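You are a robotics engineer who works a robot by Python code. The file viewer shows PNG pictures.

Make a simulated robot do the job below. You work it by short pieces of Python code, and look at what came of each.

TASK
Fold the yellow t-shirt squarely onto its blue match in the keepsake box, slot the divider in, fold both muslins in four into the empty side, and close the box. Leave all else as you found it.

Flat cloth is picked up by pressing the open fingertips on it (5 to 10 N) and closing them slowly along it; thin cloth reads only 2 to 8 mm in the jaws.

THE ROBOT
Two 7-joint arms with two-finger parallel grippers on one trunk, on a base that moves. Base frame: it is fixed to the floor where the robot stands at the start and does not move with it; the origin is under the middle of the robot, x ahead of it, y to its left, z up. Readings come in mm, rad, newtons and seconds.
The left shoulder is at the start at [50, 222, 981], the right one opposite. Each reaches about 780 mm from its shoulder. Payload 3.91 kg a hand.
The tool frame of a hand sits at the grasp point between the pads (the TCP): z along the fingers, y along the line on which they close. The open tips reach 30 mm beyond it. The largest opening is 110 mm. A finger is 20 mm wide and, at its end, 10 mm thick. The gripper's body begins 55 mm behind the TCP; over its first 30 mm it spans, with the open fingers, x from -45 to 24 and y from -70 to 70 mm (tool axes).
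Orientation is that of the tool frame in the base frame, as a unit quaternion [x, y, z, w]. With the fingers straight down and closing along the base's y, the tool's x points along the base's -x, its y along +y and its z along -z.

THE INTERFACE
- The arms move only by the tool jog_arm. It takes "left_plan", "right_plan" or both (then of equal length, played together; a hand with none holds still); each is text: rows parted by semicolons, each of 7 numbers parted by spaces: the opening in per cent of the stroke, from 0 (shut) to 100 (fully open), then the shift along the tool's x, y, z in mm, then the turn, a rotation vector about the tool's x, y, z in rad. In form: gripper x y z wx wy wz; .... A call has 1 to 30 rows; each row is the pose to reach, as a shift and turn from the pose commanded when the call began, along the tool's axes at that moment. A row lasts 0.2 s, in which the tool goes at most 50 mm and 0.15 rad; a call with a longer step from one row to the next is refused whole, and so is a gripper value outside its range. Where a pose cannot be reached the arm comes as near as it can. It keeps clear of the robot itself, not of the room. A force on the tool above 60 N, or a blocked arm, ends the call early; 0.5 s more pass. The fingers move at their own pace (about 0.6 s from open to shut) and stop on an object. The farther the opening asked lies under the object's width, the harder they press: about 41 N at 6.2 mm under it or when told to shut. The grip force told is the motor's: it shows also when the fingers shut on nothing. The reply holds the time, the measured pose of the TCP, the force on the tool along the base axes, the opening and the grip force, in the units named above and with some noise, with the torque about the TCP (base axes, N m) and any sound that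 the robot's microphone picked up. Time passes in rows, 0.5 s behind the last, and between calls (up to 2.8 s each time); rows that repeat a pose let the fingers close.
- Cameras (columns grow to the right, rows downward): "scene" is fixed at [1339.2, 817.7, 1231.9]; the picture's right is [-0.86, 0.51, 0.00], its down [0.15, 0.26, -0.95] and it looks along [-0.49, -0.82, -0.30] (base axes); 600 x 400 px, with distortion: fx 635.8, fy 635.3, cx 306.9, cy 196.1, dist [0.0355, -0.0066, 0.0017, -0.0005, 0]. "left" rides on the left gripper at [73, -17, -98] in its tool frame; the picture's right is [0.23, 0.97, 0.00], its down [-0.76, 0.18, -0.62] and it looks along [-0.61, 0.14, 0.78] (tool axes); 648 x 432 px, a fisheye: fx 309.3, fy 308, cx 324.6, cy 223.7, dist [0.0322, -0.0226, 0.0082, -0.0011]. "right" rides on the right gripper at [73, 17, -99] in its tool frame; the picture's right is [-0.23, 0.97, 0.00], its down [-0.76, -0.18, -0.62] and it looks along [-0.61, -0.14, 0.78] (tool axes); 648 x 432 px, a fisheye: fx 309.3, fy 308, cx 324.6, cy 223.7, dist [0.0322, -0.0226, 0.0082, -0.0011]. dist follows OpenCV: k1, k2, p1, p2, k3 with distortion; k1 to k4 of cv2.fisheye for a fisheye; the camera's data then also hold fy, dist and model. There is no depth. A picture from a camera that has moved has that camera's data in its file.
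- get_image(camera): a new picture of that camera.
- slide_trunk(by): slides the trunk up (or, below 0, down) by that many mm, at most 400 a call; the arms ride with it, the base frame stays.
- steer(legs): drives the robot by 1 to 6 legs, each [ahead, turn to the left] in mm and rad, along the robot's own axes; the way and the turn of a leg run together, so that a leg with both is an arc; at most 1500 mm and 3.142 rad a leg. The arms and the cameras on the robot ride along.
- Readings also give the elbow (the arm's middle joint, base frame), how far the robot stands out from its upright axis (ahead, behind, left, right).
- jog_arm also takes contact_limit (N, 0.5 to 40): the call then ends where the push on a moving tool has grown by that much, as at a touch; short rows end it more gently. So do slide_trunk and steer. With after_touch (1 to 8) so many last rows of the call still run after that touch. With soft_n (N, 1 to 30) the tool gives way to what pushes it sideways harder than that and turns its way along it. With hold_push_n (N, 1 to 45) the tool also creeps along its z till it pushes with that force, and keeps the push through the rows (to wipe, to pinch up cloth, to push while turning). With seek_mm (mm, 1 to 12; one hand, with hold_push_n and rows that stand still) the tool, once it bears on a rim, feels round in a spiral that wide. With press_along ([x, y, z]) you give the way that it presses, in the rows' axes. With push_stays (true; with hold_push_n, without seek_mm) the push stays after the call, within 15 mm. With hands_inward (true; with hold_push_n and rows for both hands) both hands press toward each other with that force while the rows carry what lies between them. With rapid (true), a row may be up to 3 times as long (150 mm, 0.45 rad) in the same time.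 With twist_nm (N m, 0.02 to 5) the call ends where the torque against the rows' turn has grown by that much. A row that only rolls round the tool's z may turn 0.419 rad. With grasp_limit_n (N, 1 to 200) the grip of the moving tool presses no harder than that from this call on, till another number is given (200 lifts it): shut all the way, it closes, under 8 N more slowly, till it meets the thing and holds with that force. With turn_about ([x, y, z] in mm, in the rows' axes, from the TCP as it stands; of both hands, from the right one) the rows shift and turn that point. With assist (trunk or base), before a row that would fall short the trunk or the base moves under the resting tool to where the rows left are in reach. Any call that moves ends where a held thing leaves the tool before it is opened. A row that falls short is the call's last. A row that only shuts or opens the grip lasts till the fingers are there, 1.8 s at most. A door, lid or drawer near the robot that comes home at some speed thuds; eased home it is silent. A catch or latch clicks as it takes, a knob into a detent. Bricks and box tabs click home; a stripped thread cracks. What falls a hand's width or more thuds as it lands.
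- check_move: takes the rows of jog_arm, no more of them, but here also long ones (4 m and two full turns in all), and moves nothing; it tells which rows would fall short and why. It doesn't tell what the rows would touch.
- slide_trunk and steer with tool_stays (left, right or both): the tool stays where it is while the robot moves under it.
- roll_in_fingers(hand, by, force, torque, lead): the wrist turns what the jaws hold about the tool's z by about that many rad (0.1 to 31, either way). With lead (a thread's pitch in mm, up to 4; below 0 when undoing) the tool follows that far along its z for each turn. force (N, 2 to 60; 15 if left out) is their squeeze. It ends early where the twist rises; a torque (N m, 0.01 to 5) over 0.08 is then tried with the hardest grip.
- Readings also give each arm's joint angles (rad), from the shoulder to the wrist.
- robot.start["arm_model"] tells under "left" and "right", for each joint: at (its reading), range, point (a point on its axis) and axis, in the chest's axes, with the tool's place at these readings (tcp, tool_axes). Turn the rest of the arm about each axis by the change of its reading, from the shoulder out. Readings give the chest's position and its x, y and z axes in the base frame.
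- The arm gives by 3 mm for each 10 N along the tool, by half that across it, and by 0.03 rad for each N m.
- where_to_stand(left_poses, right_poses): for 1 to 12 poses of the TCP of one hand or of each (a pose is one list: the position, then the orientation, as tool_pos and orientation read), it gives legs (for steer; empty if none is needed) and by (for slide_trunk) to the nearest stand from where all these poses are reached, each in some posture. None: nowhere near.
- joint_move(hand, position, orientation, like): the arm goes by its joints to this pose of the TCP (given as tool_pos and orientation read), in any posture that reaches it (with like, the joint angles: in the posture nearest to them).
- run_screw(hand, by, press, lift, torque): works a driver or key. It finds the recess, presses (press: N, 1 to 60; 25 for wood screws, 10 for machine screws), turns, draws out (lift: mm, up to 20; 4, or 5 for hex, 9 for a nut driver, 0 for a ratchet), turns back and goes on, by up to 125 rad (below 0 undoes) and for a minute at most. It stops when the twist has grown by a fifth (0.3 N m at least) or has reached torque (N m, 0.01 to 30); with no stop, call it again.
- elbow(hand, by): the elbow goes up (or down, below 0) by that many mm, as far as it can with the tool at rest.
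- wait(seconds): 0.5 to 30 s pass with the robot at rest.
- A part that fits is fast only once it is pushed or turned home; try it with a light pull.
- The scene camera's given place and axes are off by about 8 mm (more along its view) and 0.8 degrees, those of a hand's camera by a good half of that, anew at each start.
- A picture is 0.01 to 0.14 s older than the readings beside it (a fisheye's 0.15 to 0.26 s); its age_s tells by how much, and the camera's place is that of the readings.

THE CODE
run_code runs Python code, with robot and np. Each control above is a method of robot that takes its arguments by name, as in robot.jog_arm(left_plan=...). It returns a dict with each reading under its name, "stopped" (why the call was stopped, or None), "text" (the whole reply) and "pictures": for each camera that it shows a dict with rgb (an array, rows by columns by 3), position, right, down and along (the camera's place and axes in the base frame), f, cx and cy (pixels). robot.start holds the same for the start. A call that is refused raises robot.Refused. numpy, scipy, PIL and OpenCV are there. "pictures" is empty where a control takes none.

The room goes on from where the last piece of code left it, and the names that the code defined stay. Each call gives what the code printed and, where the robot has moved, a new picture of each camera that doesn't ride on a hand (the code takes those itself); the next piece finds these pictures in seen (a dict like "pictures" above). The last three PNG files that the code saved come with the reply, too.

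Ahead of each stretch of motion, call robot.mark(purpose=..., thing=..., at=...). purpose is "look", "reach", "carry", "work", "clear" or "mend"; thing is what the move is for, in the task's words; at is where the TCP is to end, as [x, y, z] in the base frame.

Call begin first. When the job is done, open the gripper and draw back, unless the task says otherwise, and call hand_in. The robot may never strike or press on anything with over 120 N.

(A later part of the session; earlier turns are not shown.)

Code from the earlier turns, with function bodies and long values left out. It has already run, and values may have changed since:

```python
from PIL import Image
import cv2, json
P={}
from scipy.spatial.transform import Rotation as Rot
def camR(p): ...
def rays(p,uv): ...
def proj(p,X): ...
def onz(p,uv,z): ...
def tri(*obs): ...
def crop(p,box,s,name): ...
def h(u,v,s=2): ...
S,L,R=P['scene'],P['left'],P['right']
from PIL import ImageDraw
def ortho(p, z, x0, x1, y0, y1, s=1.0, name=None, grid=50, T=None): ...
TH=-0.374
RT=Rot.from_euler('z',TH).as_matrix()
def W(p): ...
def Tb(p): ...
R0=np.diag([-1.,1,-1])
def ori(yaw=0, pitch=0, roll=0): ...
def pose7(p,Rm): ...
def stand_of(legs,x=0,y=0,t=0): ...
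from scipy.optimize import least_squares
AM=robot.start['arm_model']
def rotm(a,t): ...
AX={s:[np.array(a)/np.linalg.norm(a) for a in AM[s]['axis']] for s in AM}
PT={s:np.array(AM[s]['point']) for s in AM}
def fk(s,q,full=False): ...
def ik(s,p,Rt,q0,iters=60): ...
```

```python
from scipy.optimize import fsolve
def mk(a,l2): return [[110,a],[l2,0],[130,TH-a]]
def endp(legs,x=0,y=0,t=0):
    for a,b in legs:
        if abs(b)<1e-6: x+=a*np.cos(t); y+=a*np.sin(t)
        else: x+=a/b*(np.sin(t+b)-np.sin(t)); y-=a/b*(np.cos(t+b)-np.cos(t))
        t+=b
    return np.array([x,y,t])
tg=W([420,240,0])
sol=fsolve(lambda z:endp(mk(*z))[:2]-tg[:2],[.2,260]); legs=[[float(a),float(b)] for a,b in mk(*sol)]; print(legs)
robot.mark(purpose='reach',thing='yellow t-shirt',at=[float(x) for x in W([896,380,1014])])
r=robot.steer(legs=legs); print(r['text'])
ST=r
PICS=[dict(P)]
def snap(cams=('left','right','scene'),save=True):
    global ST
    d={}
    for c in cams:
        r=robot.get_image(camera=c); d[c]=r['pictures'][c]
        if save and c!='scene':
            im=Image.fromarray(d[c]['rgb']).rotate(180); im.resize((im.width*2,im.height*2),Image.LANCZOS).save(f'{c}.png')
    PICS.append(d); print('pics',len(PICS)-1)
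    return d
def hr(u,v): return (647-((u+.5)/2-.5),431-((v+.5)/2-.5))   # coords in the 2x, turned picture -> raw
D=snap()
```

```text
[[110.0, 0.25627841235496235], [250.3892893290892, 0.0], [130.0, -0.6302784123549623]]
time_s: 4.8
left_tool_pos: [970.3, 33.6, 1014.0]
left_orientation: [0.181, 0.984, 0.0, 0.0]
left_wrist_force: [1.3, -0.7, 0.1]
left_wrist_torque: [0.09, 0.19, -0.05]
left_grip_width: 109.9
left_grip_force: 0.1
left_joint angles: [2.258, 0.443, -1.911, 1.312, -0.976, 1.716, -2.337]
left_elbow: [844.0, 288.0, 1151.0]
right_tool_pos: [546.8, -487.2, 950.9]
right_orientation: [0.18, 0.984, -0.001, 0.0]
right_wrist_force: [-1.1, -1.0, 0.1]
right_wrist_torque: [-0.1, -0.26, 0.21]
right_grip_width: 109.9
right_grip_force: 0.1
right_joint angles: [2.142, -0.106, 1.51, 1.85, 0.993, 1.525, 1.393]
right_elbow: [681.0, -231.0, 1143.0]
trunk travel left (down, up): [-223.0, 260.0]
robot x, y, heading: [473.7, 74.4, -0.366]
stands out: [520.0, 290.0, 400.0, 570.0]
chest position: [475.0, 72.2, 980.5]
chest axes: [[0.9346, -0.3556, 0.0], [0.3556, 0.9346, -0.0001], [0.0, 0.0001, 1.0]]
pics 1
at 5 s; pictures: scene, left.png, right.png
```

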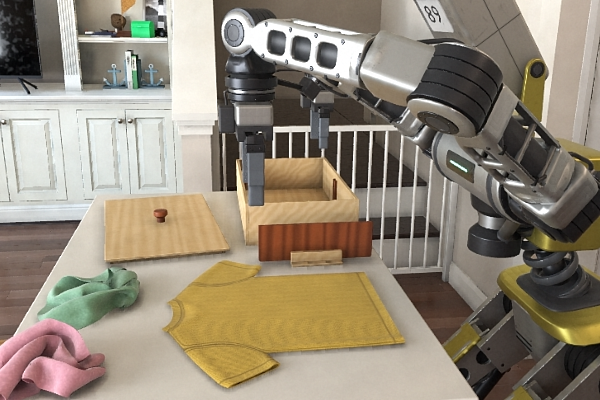

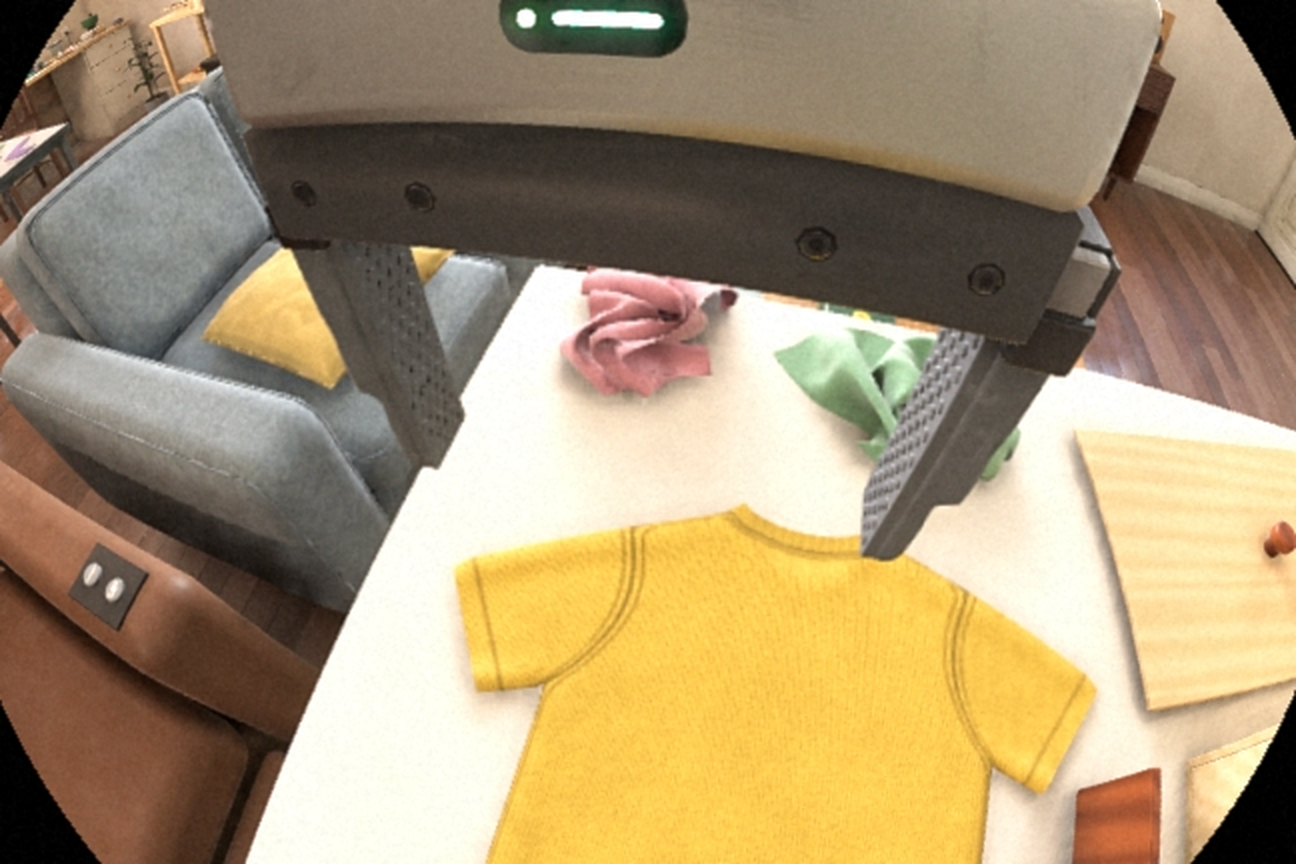

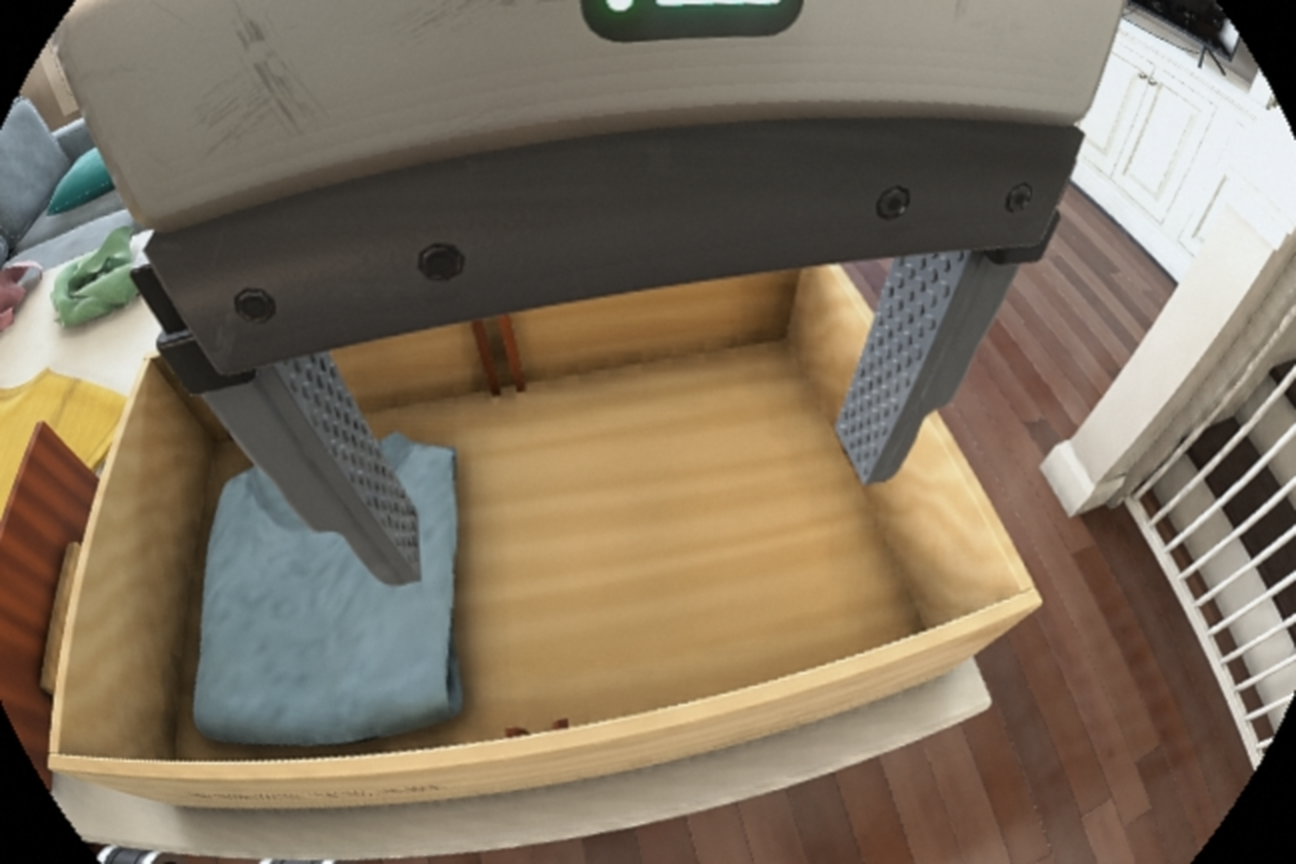

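```python
def zoom(p,box,s,name,rot=False,step=10):
    im=Image.fromarray(p['rgb']).crop(box); im=im.resize((im.width*s,im.height*s),Image.BICUBIC)
    d=ImageDraw.Draw(im,'RGBA')
    for x in range((box[0]//step+1)*step,box[2],step):
        X=(x-box[0]+.5)*s; d.line([(X,0),(X,6)],fill=(255,0,0,255)); 
        if x%(2*step)==0: d.text((X+2,6),str(x),fill=(255,0,0,255))
    for y in range((box[1]//step+1)*step,box[3],step):
        Y=(y-box[1]+.5)*s; d.line([(0,Y),(6,Y)],fill=(255,0,0,255)); 
        if y%(2*step)==0: d.text((8,Y-4),str(y),fill=(255,0,0,255))
    im.save(name)
ortho(D['left'],748,600,1300,-400,650,1.2,'a.png',50,W)
ortho(D['right'],765,600,950,-450,100,2.2,'b.png',50,W)
ortho(D['scene'],748,600,1300,-400,650,1.2,'c.png',50,W)
```

```text
at 5 s; pictures: a.png, b.png, c.png
```

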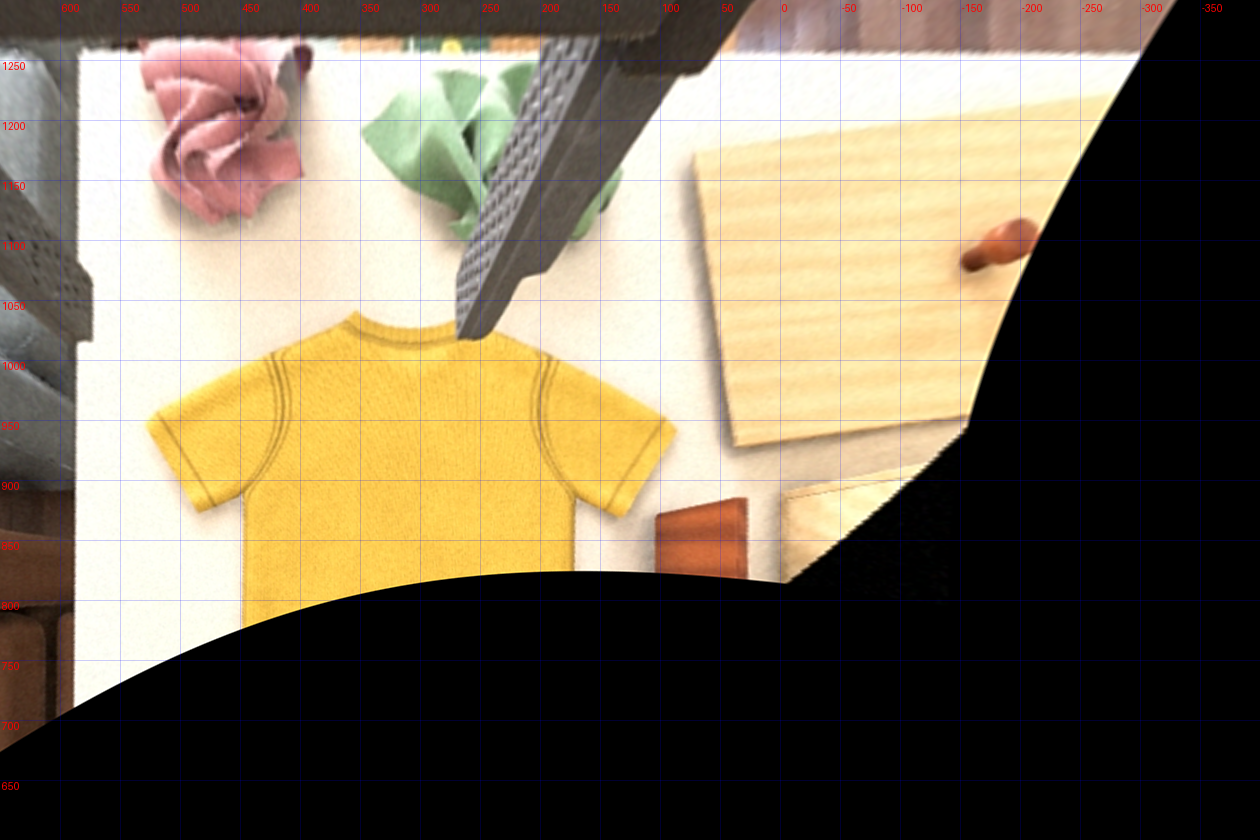

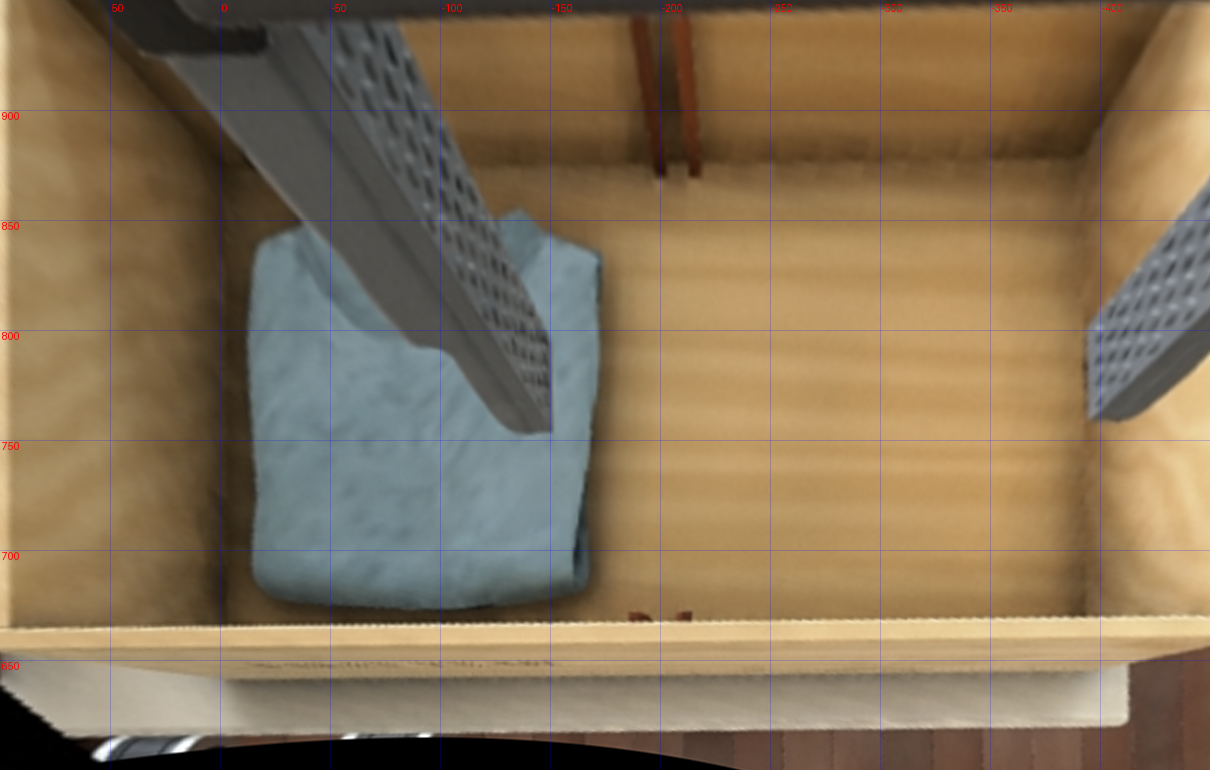

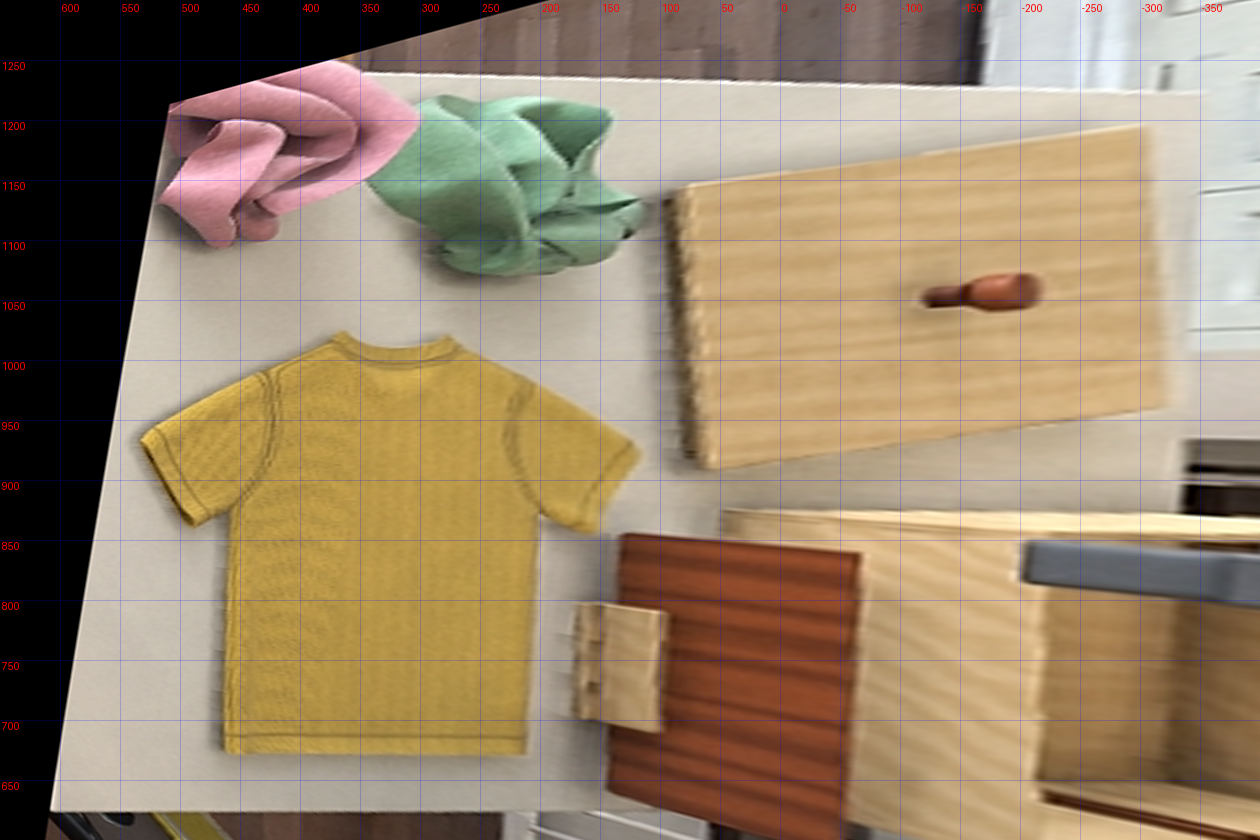

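```python
L1,R1=D['left'],D['right']
obs={
 'S':dict(slT=h(455,777),slB=h(560,728),hemL=h(809,685),hemR=h(729,544),srB=h(523,533),srT=h(447,520),colL=h(325,659),colR=h(335,605),
          lidNL=h(459,498),lidFL=h(209,523),lidFR=h(209,401),lidNR=h(405,388),dTN=h(745,442),dTF=h(517,450),dBN=h(742,513),dBF=h(518,522),
          bNL=h(718,400),bFL=h(492,407),bFR=h(472,318),bNR=h(649,315),bFLb=h(492,490),knob=h(321,424)),
 'L0':dict(hemL=h(593,546),dTN=h(179,389),dBN=h(235,337),dTF=h(170,560),bNL=h(60,340),bNLb=h(136,277),bFL=h(71,523),lidNL=h(111,491),footL=h(672,255),footR=h(265,30),rugR=h(185,57),tNL=h(756,549)),
 'R0':dict(hemL=h(1270,572),footL=h(1060,293),footR=h(622,198),rugR=h(527,254),rugL=h(1079,348),tNR=h(534,461),bNRb=h(553,512)),
 'L1':dict(slT=hr(455,568),slB=hr(479,692),srT=hr(1097,689),srB=hr(1043,794),colL=hr(743,504),lidNL=hr(1149,708),lidFL=hr(1076,431),dBF=hr(1077,793),dTF=hr(1159,768),bFLb=hr(1188,762),knob=hr(1283,536),tFL=hr(538,265)),
 'R1':dict(bNL=hr(49,768),bNR=hr(1041,602),bFL=hr(146,356),bFR=hr(838,265),tNR=hr(991,706),bNRb=hr(975,658),dTF=hr(41,421),colR=hr(47,369)),
}
VW={'S':S,'L0':L,'R0':R,'L1':L1,'R1':R1}
def sheet(items,name,r=10,s=8,cols=7):
    n=len(items); rows=(n+cols-1)//cols; w=(2*r+1)*s
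    out=Image.new('RGB',(cols*w,rows*w))
    for i,(lab,p,uv) in enumerate(items):
        M=np.array([[1/s,0,uv[0]-(w-1)/2/s],[0,1/s,uv[1]-(w-1)/2/s]])
        t=cv2.warpAffine(p['rgb'],M,(w,w),flags=cv2.INTER_CUBIC|cv2.WARP_INVERSE_MAP)
        t=Image.fromarray(t); d=ImageDraw.Draw(t); c=w//2
        d.line([(c-6,c),(c+6,c)],fill=(255,0,255)); d.line([(c,c-6),(c,c+6)],fill=(255,0,255)); d.text((2,2),lab,fill=(0,0,255))
        out.paste(t,((i%cols)*w,(i//cols)*w))
    out.save(name)
sheet([(k,S,uv) for k,uv in obs['S'].items()],'a.png')
sheet([(v+k,VW[v],uv) for v in('L0','R0') for k,uv in obs[v].items()],'b.png')
sheet([(v+k,VW[v],uv) for v in('L1','R1') for k,uv in obs[v].items()],'c.png')
```

```text
at 5 s; pictures: a.png, b.png, c.png
```

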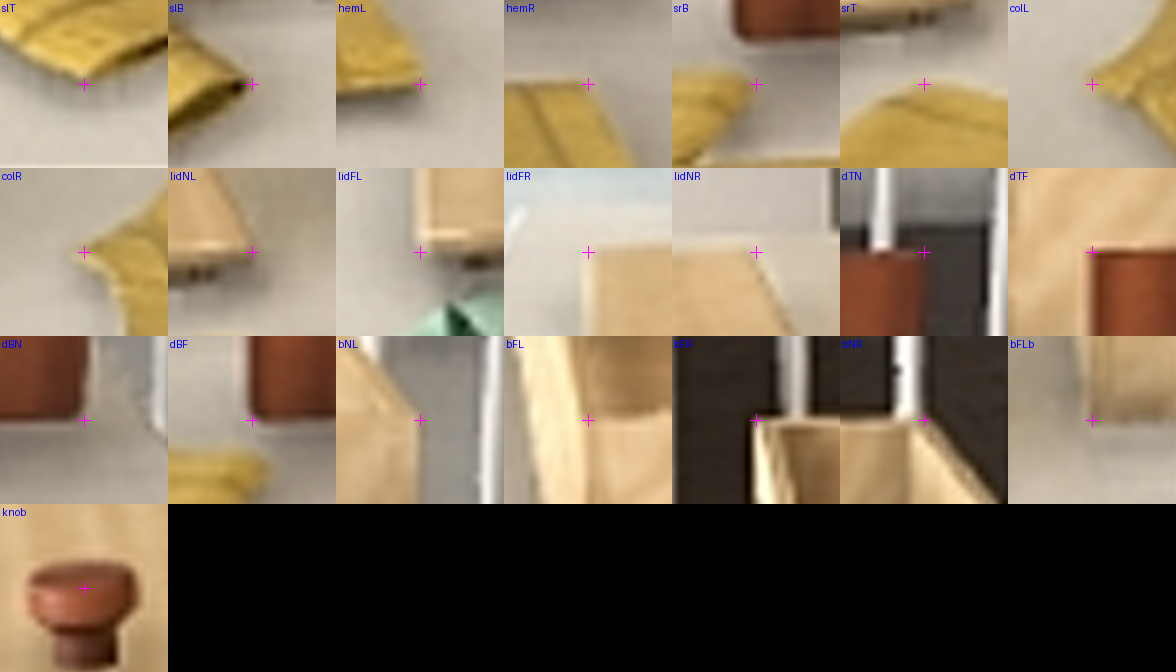

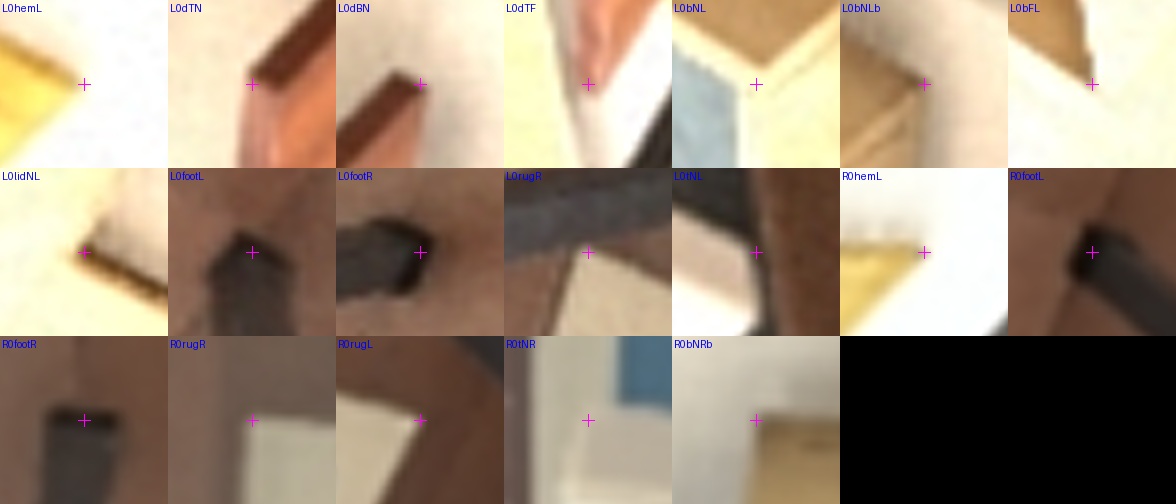

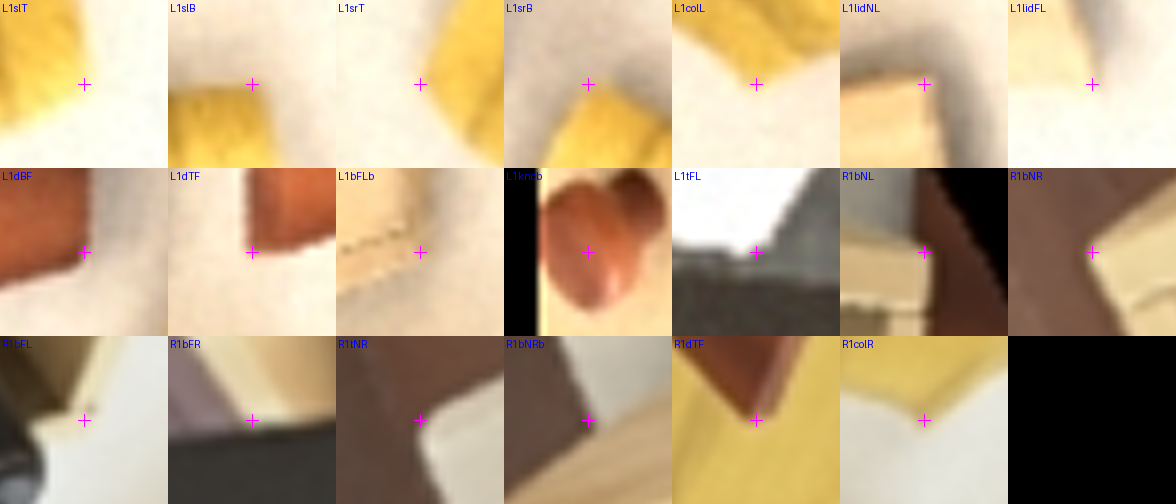

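```python
def adj(v,k,dx,dy): u=obs[v][k]; obs[v][k]=(u[0]+dx/8,u[1]+dy/8)
for k,d in dict(slT=(0,-3),slB=(-3,1),hemL=(0,3),hemR=(2,0),srB=(-3,-3),colL=(3,-2),colR=(0,-2),lidNL=(-2,-4),lidFL=(-3,-4),bFL=(-3,6),bNR=(-3,0),bFLb=(-4,0),knob=(0,-8)).items(): adj('S',k,*d)
for k,d in dict(dTN=(22,8),dBN=(3,8),bNL=(3,-16),dTF=(8,10),lidNL=(-10,5)).items(): adj('L0',k,*d)
for k,d in dict(dTF=(-5,-3),dBF=(0,10),slT=(6,3),slB=(10,0),lidNL=(5,-3),lidFL=(8,3),knob=(-8,0)).items(): adj('L1',k,*d)
for k,d in dict(dTF=(15,-3),bNL=(8,3),bNRb=(4,10),colR=(0,8)).items(): adj('R1',k,*d)
adj('R0','rugR',-6,-5); adj('R0','hemL',0,-5)
for v,k in [('L0','bFL'),('R1','bFR'),('R1','bFL'),('L0','footL'),('L0','footR'),('R0','footL'),('R0','footR'),('L1','tFL'),('L0','tNL'),('R0','tNR'),('R1','tNR')]: obs[v].pop(k)
CAL={'scene':np.zeros(6),'left':np.zeros(6),'right':np.zeros(6)}
def cor(p,c):
    Rm=camR(p); u,_,vt=np.linalg.svd(Rm); Rm=u@vt
    q=dict(p); q['position']=p['position']+Rm@c[:3]; R2=Rm@Rot.from_rotvec(c[3:]).as_matrix()
    q['right'],q['down'],q['along']=R2.T; return q
camof={'S':'scene','L0':'left','L1':'left','R0':'right','R1':'right'}
names=sorted({k for v in obs for k in obs[v]})
X0={}
for k in names:
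    o=[(VW[v],obs[v][k]) for v in obs if k in obs[v]]
    X0[k]=Tb(tri(*o)[0]) if len(o)>1 else Tb(onz(o[0][0],o[0][1],{'bFR':838,'bFL':838,'rugL':0}.get(k,752))[0])
def unpack(z):
    c={n:z[6*i:6*i+6]*np.r_[1,1,1,.001,.001,.001] for i,n in enumerate(['scene','left','right'])}
    X={k:z[18+3*i:21+3*i] for i,k in enumerate(names)}; return c,X
def res(z):
    c,X=unpack(z); r=[]
    for v in obs:
        p=cor(VW[v],c[camof[v]]); ks=list(obs[v])
        r+=list(((proj(p,W([X[k] for k in ks]))-np.array([obs[v][k] for k in ks]))/0.7).ravel())
    r+=list(z[:6]/[6,6,12,10,10,10])+list(z[6:12]/[3,3,4,6,6,6])+list(z[12:18]/[3,3,4,6,6,6])
    zt=X['bFLb'][2]
    for k in ['bNLb','bNRb']: r.append((X[k][2]-zt)/.3)
    for k in ['slT','slB','srT','srB','hemL','hemR','colL','colR']: r.append((X[k][2]-zt-4)/2)
    for k in ['bNR','bFL','bFR']: r.append((X[k][2]-X['bNL'][2])/.3)
    for k in ['lidNR','lidFL','lidFR']: r.append((X[k][2]-X['lidNL'][2])/.3)
    for a in ['bNL','bNR','bFL']: r+=list((X[a]-X[a+'b'])[:2]/.3)
    for a in ['b','lid']:
        r+=list((X[a+'NL']+X[a+'FR']-X[a+'NR']-X[a+'FL'])[:2]/.3)
        e1=X[a+'NR']-X[a+'NL']; e2=X[a+'FL']-X[a+'NL']; r.append(e1@e2/np.linalg.norm(e1)/.3)
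    r+=list((X['dTN']-X['dBN'])[:2]/2)+list((X['dTF']-X['dBF'])[:2]/2)+[(X['dTN'][2]-X['dTF'][2])/.5,(X['dBN'][2]-X['dBF'][2])/.5]
    r+=[(X['rugL'][2]-3)/3,(X['rugR'][2]-3)/3]
    return np.array(r)
z0=np.r_[np.zeros(18),np.concatenate([X0[k] for k in names])]
sol=least_squares(res,z0,loss='soft_l1',f_scale=1.5)
CAL,XP=unpack(sol.x); print(sol.x[:18].reshape(3,6), np.sqrt(np.mean(sol.fun**2)))
for k in names: print(k,XP[k].round(1))
for v in obs:
    p=cor(VW[v],CAL[camof[v]]); print(v,{k:tuple((proj(p,W(XP[k]))[0]-obs[v][k]).round(1).tolist()) for k in obs[v]})
```

```text
[[ -5.21  -3.52  -1.72  16.54  -8.11 -15.79]
 [  1.51  -1.4   -4.31  -4.12  -3.09  -2.35]
 [ -1.18   0.42   3.45  -3.98   0.1   11.72]] 3.1421218702247575
bFL [886.    5.3 846.5]
bFLb [886.    5.3 758.5]
bFR [ 886.4 -400.4  846.5]
bNL [648.8   5.1 846.6]
bNLb [648.8   5.1 758.5]
bNR [ 649.2 -400.6  846.4]
bNRb [ 649.3 -400.7  758.6]
colL [1032.7  354.5  761. ]
colR [1031.6  260.6  760.7]
dBF [867.2 111.4 763.8]
dBN [647.  111.6 763.9]
dTF [866.9 108.3 836.4]
dTN [645.8 111.3 836.3]
hemL [678.8 443.3 761.5]
hemR [676.2 184.4 762.5]
knob [1067.  -133.   793.8]
lidFL [1159.6   77.5  764.3]
lidFR [1216.6 -325.5  764.3]
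lidNL [921.8  43.9 764.3]
lidNR [ 978.8 -359.1  764.3]
rugL [775.5 664.6   3. ]
rugR [ 772.4 -534.9    2.5]
slB [868.2 480.6 763.2]
slT [940.5 524.8 761.3]
srB [865.1 138.3 763.7]
srT [935.7  93.8 762.8]
S {'slT': (0.0, -0.1), 'slB': (-0.1, 0.1), 'hemL': (0.1, -0.1), 'hemR': (-0.0, 0.0), 'srB': (0.2, 0.5), 'srT': (-0.5, -0.1), 'colL': (0.0, -0.3), 'colR': (-0.2, -0.4), 'lidNL': (0.1, 0.9), 'lidFL': (-0.3, 0.6), 'lidFR': (0.1, 0.3), 'lidNR': (-0.6, -0.0), 'dTN': (0.0, 0.2), 'dTF': (0.3, 0.0), 'dBN': (-0.5, -0.5), 'dBF': (0.1, 0.1), 'bNL': (-0.2, 0.4), 'bFL': (-0.1, -0.1), 'bFR': (0.3, -0.3), 'bNR': (0.4, -0.7), 'bFLb': (0.6, -0.5), 'knob': (0.1, 0.1)}
L0 {'hemL': (-0.0, 0.2), 'dTN': (-0.1, 0.2), 'dBN': (0.6, -0.7), 'dTF': (-0.9, -0.0), 'bNL': (0.8, -0.4), 'bNLb': (-0.2, 0.1), 'lidNL': (21.7, 9.0), 'rugR': (-0.2, -0.2)}
R0 {'hemL': (-0.1, -0.1), 'rugR': (0.2, 0.1), 'rugL': (-0.0, 0.0), 'bNRb': (-1.1, 0.3)}
L1 {'slT': (0.1, 0.1), 'slB': (-0.0, -0.1), 'srT': (0.1, -0.3), 'srB': (-0.2, 0.1), 'colL': (0.1, 0.1), 'lidNL': (-2.4, -0.9), 'lidFL': (-1.5, -0.0), 'dBF': (-0.5, 0.0), 'dTF': (1.1, 0.1), 'bFLb': (0.6, 0.5), 'knob': (-0.0, 0.1)}
R1 {'bNL': (-0.4, 0.0), 'bNR': (-0.4, 0.9), 'bNRb': (11.1, -6.1), 'dTF': (0.2, 0.3), 'colR': (0.2, -0.2)}
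at 5 s; pictures: none, as the robot has not moved
```

```python
obs['R1'].pop('bNRb'); obs['L0'].pop('lidNL')
sol=least_squares(res,sol.x,loss='soft_l1',f_scale=1.5)
CAL,XP=unpack(sol.x); print(sol.x[:18].reshape(3,6), np.sqrt(np.mean(sol.fun**2)))
cov=np.linalg.inv(sol.jac.T@sol.jac); sd=np.sqrt(np.diag(cov))
for i,k in enumerate(names): print(k,XP[k].round(1),sd[18+3*i:21+3*i].round(1))
def C(d,c): return cor(d[c],CAL[c])
for c in('left','right'):
    p=C(D,c); Rt=Rot.from_quat(ST[c+'_orientation']).as_matrix(); t=np.array(ST[c+'_tool_pos'])
    pts=[t+Rt@np.array([a,b,30]) for a in(-10,10) for b in(-55,55)]
    globals()['it_'+c]=[(c,p,uv) for uv in proj(p,pts)]
sheet(it_left+it_right,'a.png',r=16,s=8,cols=4)
ortho(C(D,'right'),780,600,950,-450,100,2.2,'b.png',50,W)
ortho(C(D,'scene'),761,600,1300,-400,650,1.2,'c.png',50,W)
```

```text
[[ -5.85  -1.3    2.19  18.83  -6.52 -14.89]
 [  1.92  -1.66  -4.89  -3.48  -4.09  -1.64]
 [ -1.02   0.51   2.59  -3.19   0.01  10.43]] 0.4955550951095625
bFL [884.3   4.8 847.8] [2.5 2.3 2.9]
bFLb [884.3   4.8 758.7] [2.5 2.3 2.9]
bFR [ 884.7 -398.9  847.9] [2.3 2.4 2.9]
bNL [647.7   4.5 847.9] [2.4 2.3 2.8]
bNLb [647.7   4.5 758.7] [2.4 2.3 2.9]
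bNR [ 648.2 -399.2  847.9] [2.1 2.3 2.9]
bNRb [ 648.2 -399.2  758.8] [2.2 2.3 2.9]
colL [1031.1  354.3  762. ] [2.9 2.9 3.1]
colR [1029.7  259.9  761.3] [2.9 3.5 3. ]
dBF [865.9 111.6 764.6] [2.5 2.8 3.1]
dBN [645.8 111.1 764.7] [2.7 2.6 3.1]
dTF [865.6 108.1 836.8] [2.4 2.5 2.8]
dTN [644.7 110.8 836.8] [2.6 2.5 2.8]
hemL [678.1 442.5 761.6] [3.1 3.3 3. ]
hemR [675.1 183.  762.7] [3.3 6.4 3.5]
knob [1064.2 -130.3  796. ] [3.  5.6 4.1]
lidFL [1154.7   84.4  769.3] [3.1 3.1 3.5]
lidFR [1210.1 -314.8  769.3] [3.3 7.7 3.5]
lidNL [920.1  51.9 769.3] [2.5 3.1 3.5]
lidNR [ 975.5 -347.3  769.3] [2.8 7.5 3.5]
rugL [773.1 663.5   3. ] [6.5 8.1 3. ]
rugR [ 771.1 -535.8    2.8] [4.6 4.2 2.9]
slB [867.4 480.4 764. ] [3.  3.2 3. ]
slT [939.5 524.4 762.1] [3.1 3.3 3. ]
srB [863.8 138.5 764.5] [2.6 2.9 3.4]
srT [934.2  94.1 763.7] [2.6 3.  3.3]
at 5 s; pictures: a.png, b.png, c.png
```

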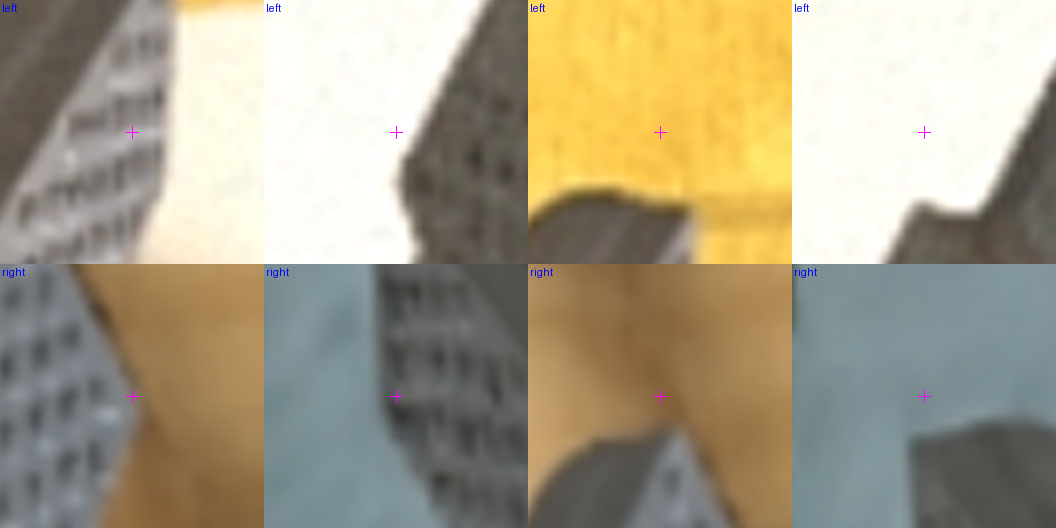

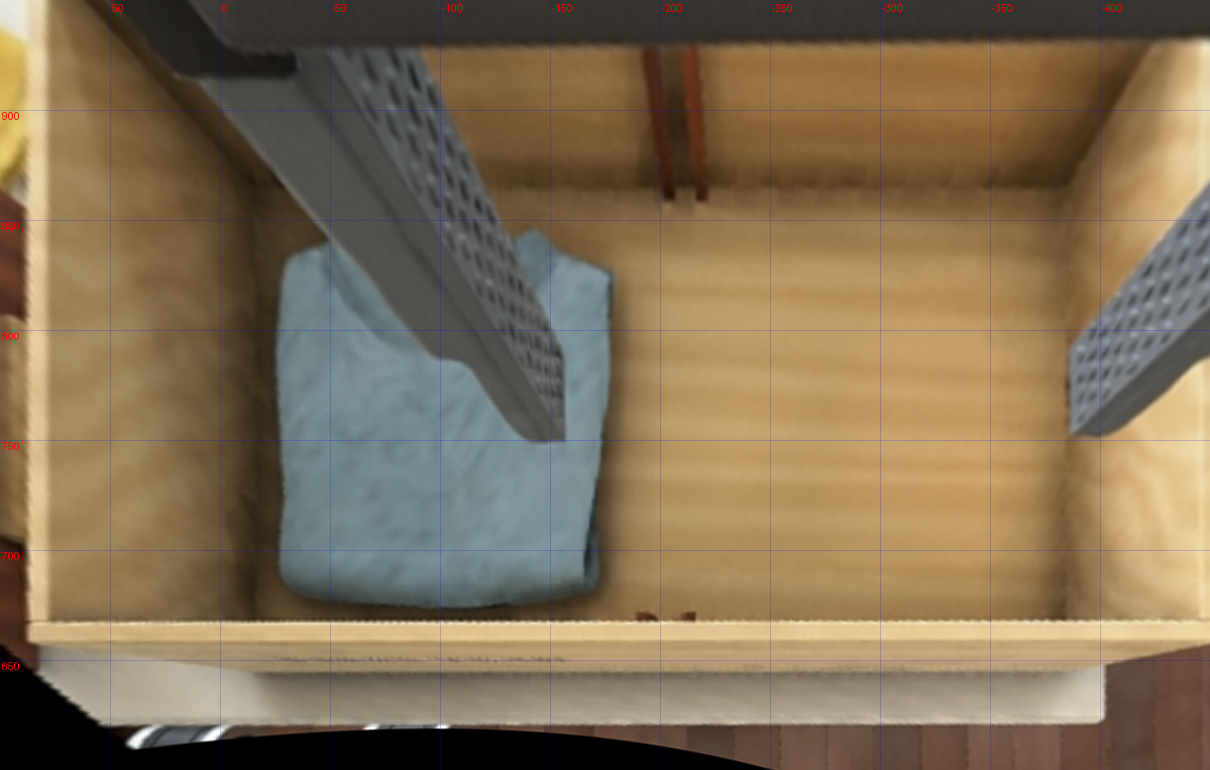

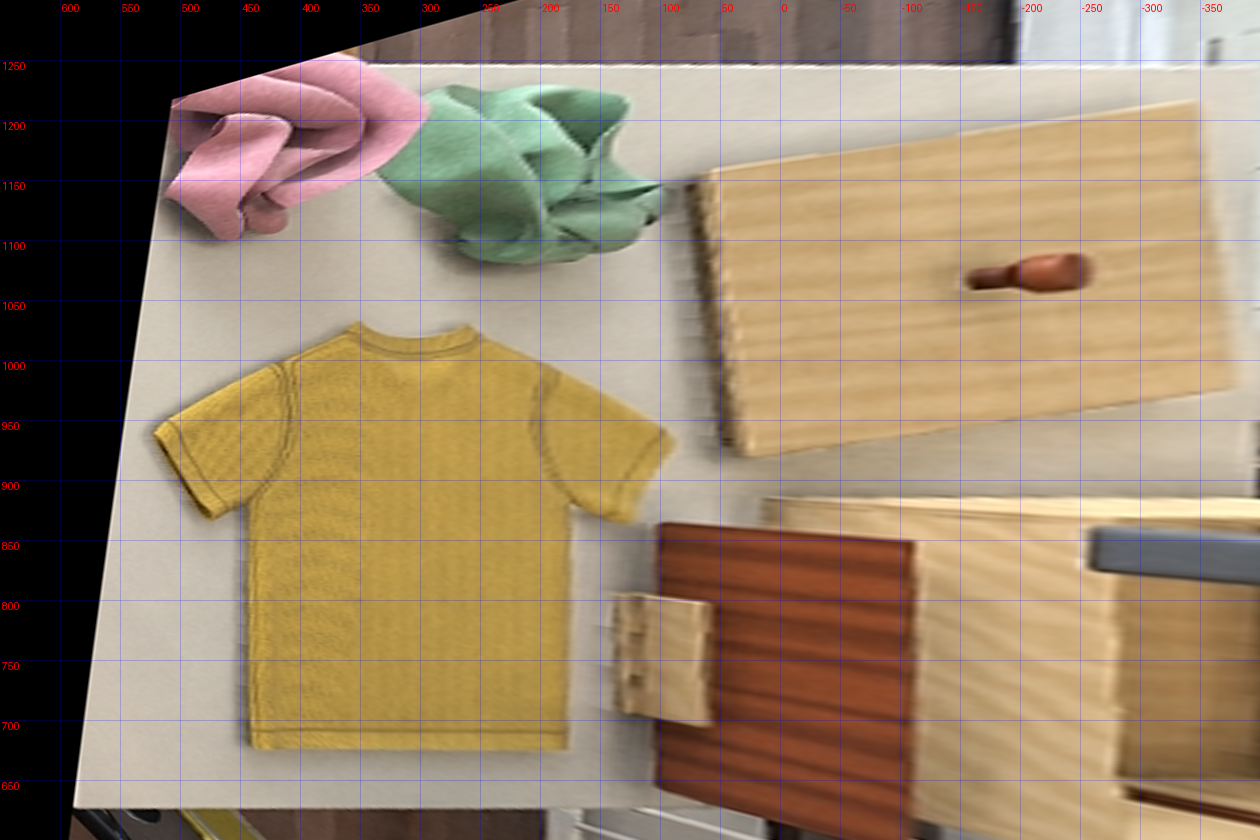

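```python
tipoff={'left':[(31,58),(2,48),(33,75),(-7,70)],'right':[(11,14),(-16,9),(20,29),(-16,41)]}
TIP={c:np.array([it[2] for it in globals()['it_'+c]])+np.array(tipoff[c])/8 for c in tipoff}
ST1=ST; D1=D
def res2(z):
    r=list(res(z[:-3])); c,X=unpack(z[:-3]); a,b,e=z[-3:]
    for s in TIP:
        p=cor(D1[s],c[s]); Rt=Rot.from_quat(ST1[s+'_orientation']).as_matrix(); t=np.array(ST1[s+'_tool_pos'])
        r+=list(((proj(p,[t+Rt@np.array([i*a,j*b,e]) for i in(-1,1) for j in(-1,1)])-TIP[s])/.8).ravel())
    r+=[(a-10)/1,(b-55)/.7,(e-30)/1]
    return np.array(r)
sol2=least_squares(res2,np.r_[sol.x,10,55,30],loss='soft_l1',f_scale=1.5)
CAL,XP=unpack(sol2.x[:-3]); print(sol2.x[:18].reshape(3,6),sol2.x[-3:], np.sqrt(np.mean(sol2.fun**2)),sol2.fun[-19:])
cov=np.linalg.inv(sol2.jac.T@sol2.jac); sd=np.sqrt(np.diag(cov))
for i,k in enumerate(names): print(k,XP[k].round(1),sd[18+3*i:21+3*i].round(1))
zoom(D['right'],(400,40,580,240),5,'a.png')
zoom(S,(150,250,420,400),5,'b.png')
```

```text
[[ -1.51  -2.4    5.48  18.86  -8.04 -16.17]
 [  0.76  -5.69  -7.01  -5.35  -2.75  -4.4 ]
 [ -0.88  -0.89   1.06  -4.55  -0.75   8.45]] [ 9.39 54.46 29.88] 0.5247649580122893 [ 0.07 -0.75 -0.19  0.11 -0.14  0.2   0.17 -0.06 -0.14 -0.77  0.12  1.51 -0.1  -0.3   0.29 -0.08 -0.61 -0.77 -0.12]
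bFL [881.6   3.9 848.6] [1.4 1.3 1.8]
bFLb [881.6   3.9 759.4] [1.4 1.3 1.9]
bFR [ 882.8 -398.4  848.6] [1.5 1.2 1.8]
bNL [645.3   3.2 848.6] [1.1 1.2 1.8]
bNLb [645.3   3.2 759.4] [1.2 1.2 1.9]
bNR [ 646.6 -399.2  848.5] [1.  0.9 1.8]
bNRb [ 646.6 -399.2  759.4] [1.1 0.9 1.9]
colL [1027.4  352.7  762.4] [1.6 1.1 2.2]
colR [1026.1  258.8  761.9] [1.7 2.5 2.2]
dBF [863.  110.5 765.3] [1.3 1.8 2.2]
dBN [643.  109.2 765.4] [1.6 1.5 2.2]
dTF [862.6 107.  837.4] [1.2 1.2 1.9]
dTN [641.8 108.8 837.3] [1.5 1.3 1.9]
hemL [674.6 439.9 762.1] [1.7 1.7 2.1]
hemR [672.1 180.9 763.4] [2.4 6.  2.8]
knob [1061.3 -130.2  796.7] [2.3 5.3 3.3]
lidFL [1151.4   83.9  769.9] [2.1 2.3 2.6]
lidFR [1207.3 -314.3  769.9] [2.7 7.5 2.6]
lidNL [917.3  51.  769.9] [1.4 2.3 2.6]
lidNR [ 973.2 -347.1  769.9] [2.2 7.3 2.6]
rugL [771.3 661.4   3. ] [5.2 7.3 3. ]
rugR [ 771.9 -537.3    2.7] [3.5 3.4 2.9]
slB [863.6 477.9 764.3] [1.4 1.1 2.1]
slT [935.5 522.1 762.4] [1.5 1.3 2.1]
srB [860.9 137.4 765.2] [1.3 1.9 2.6]
srT [931.2  93.2 764.3] [1.5 2.1 2.5]
at 5 s; pictures: a.png, b.png
```

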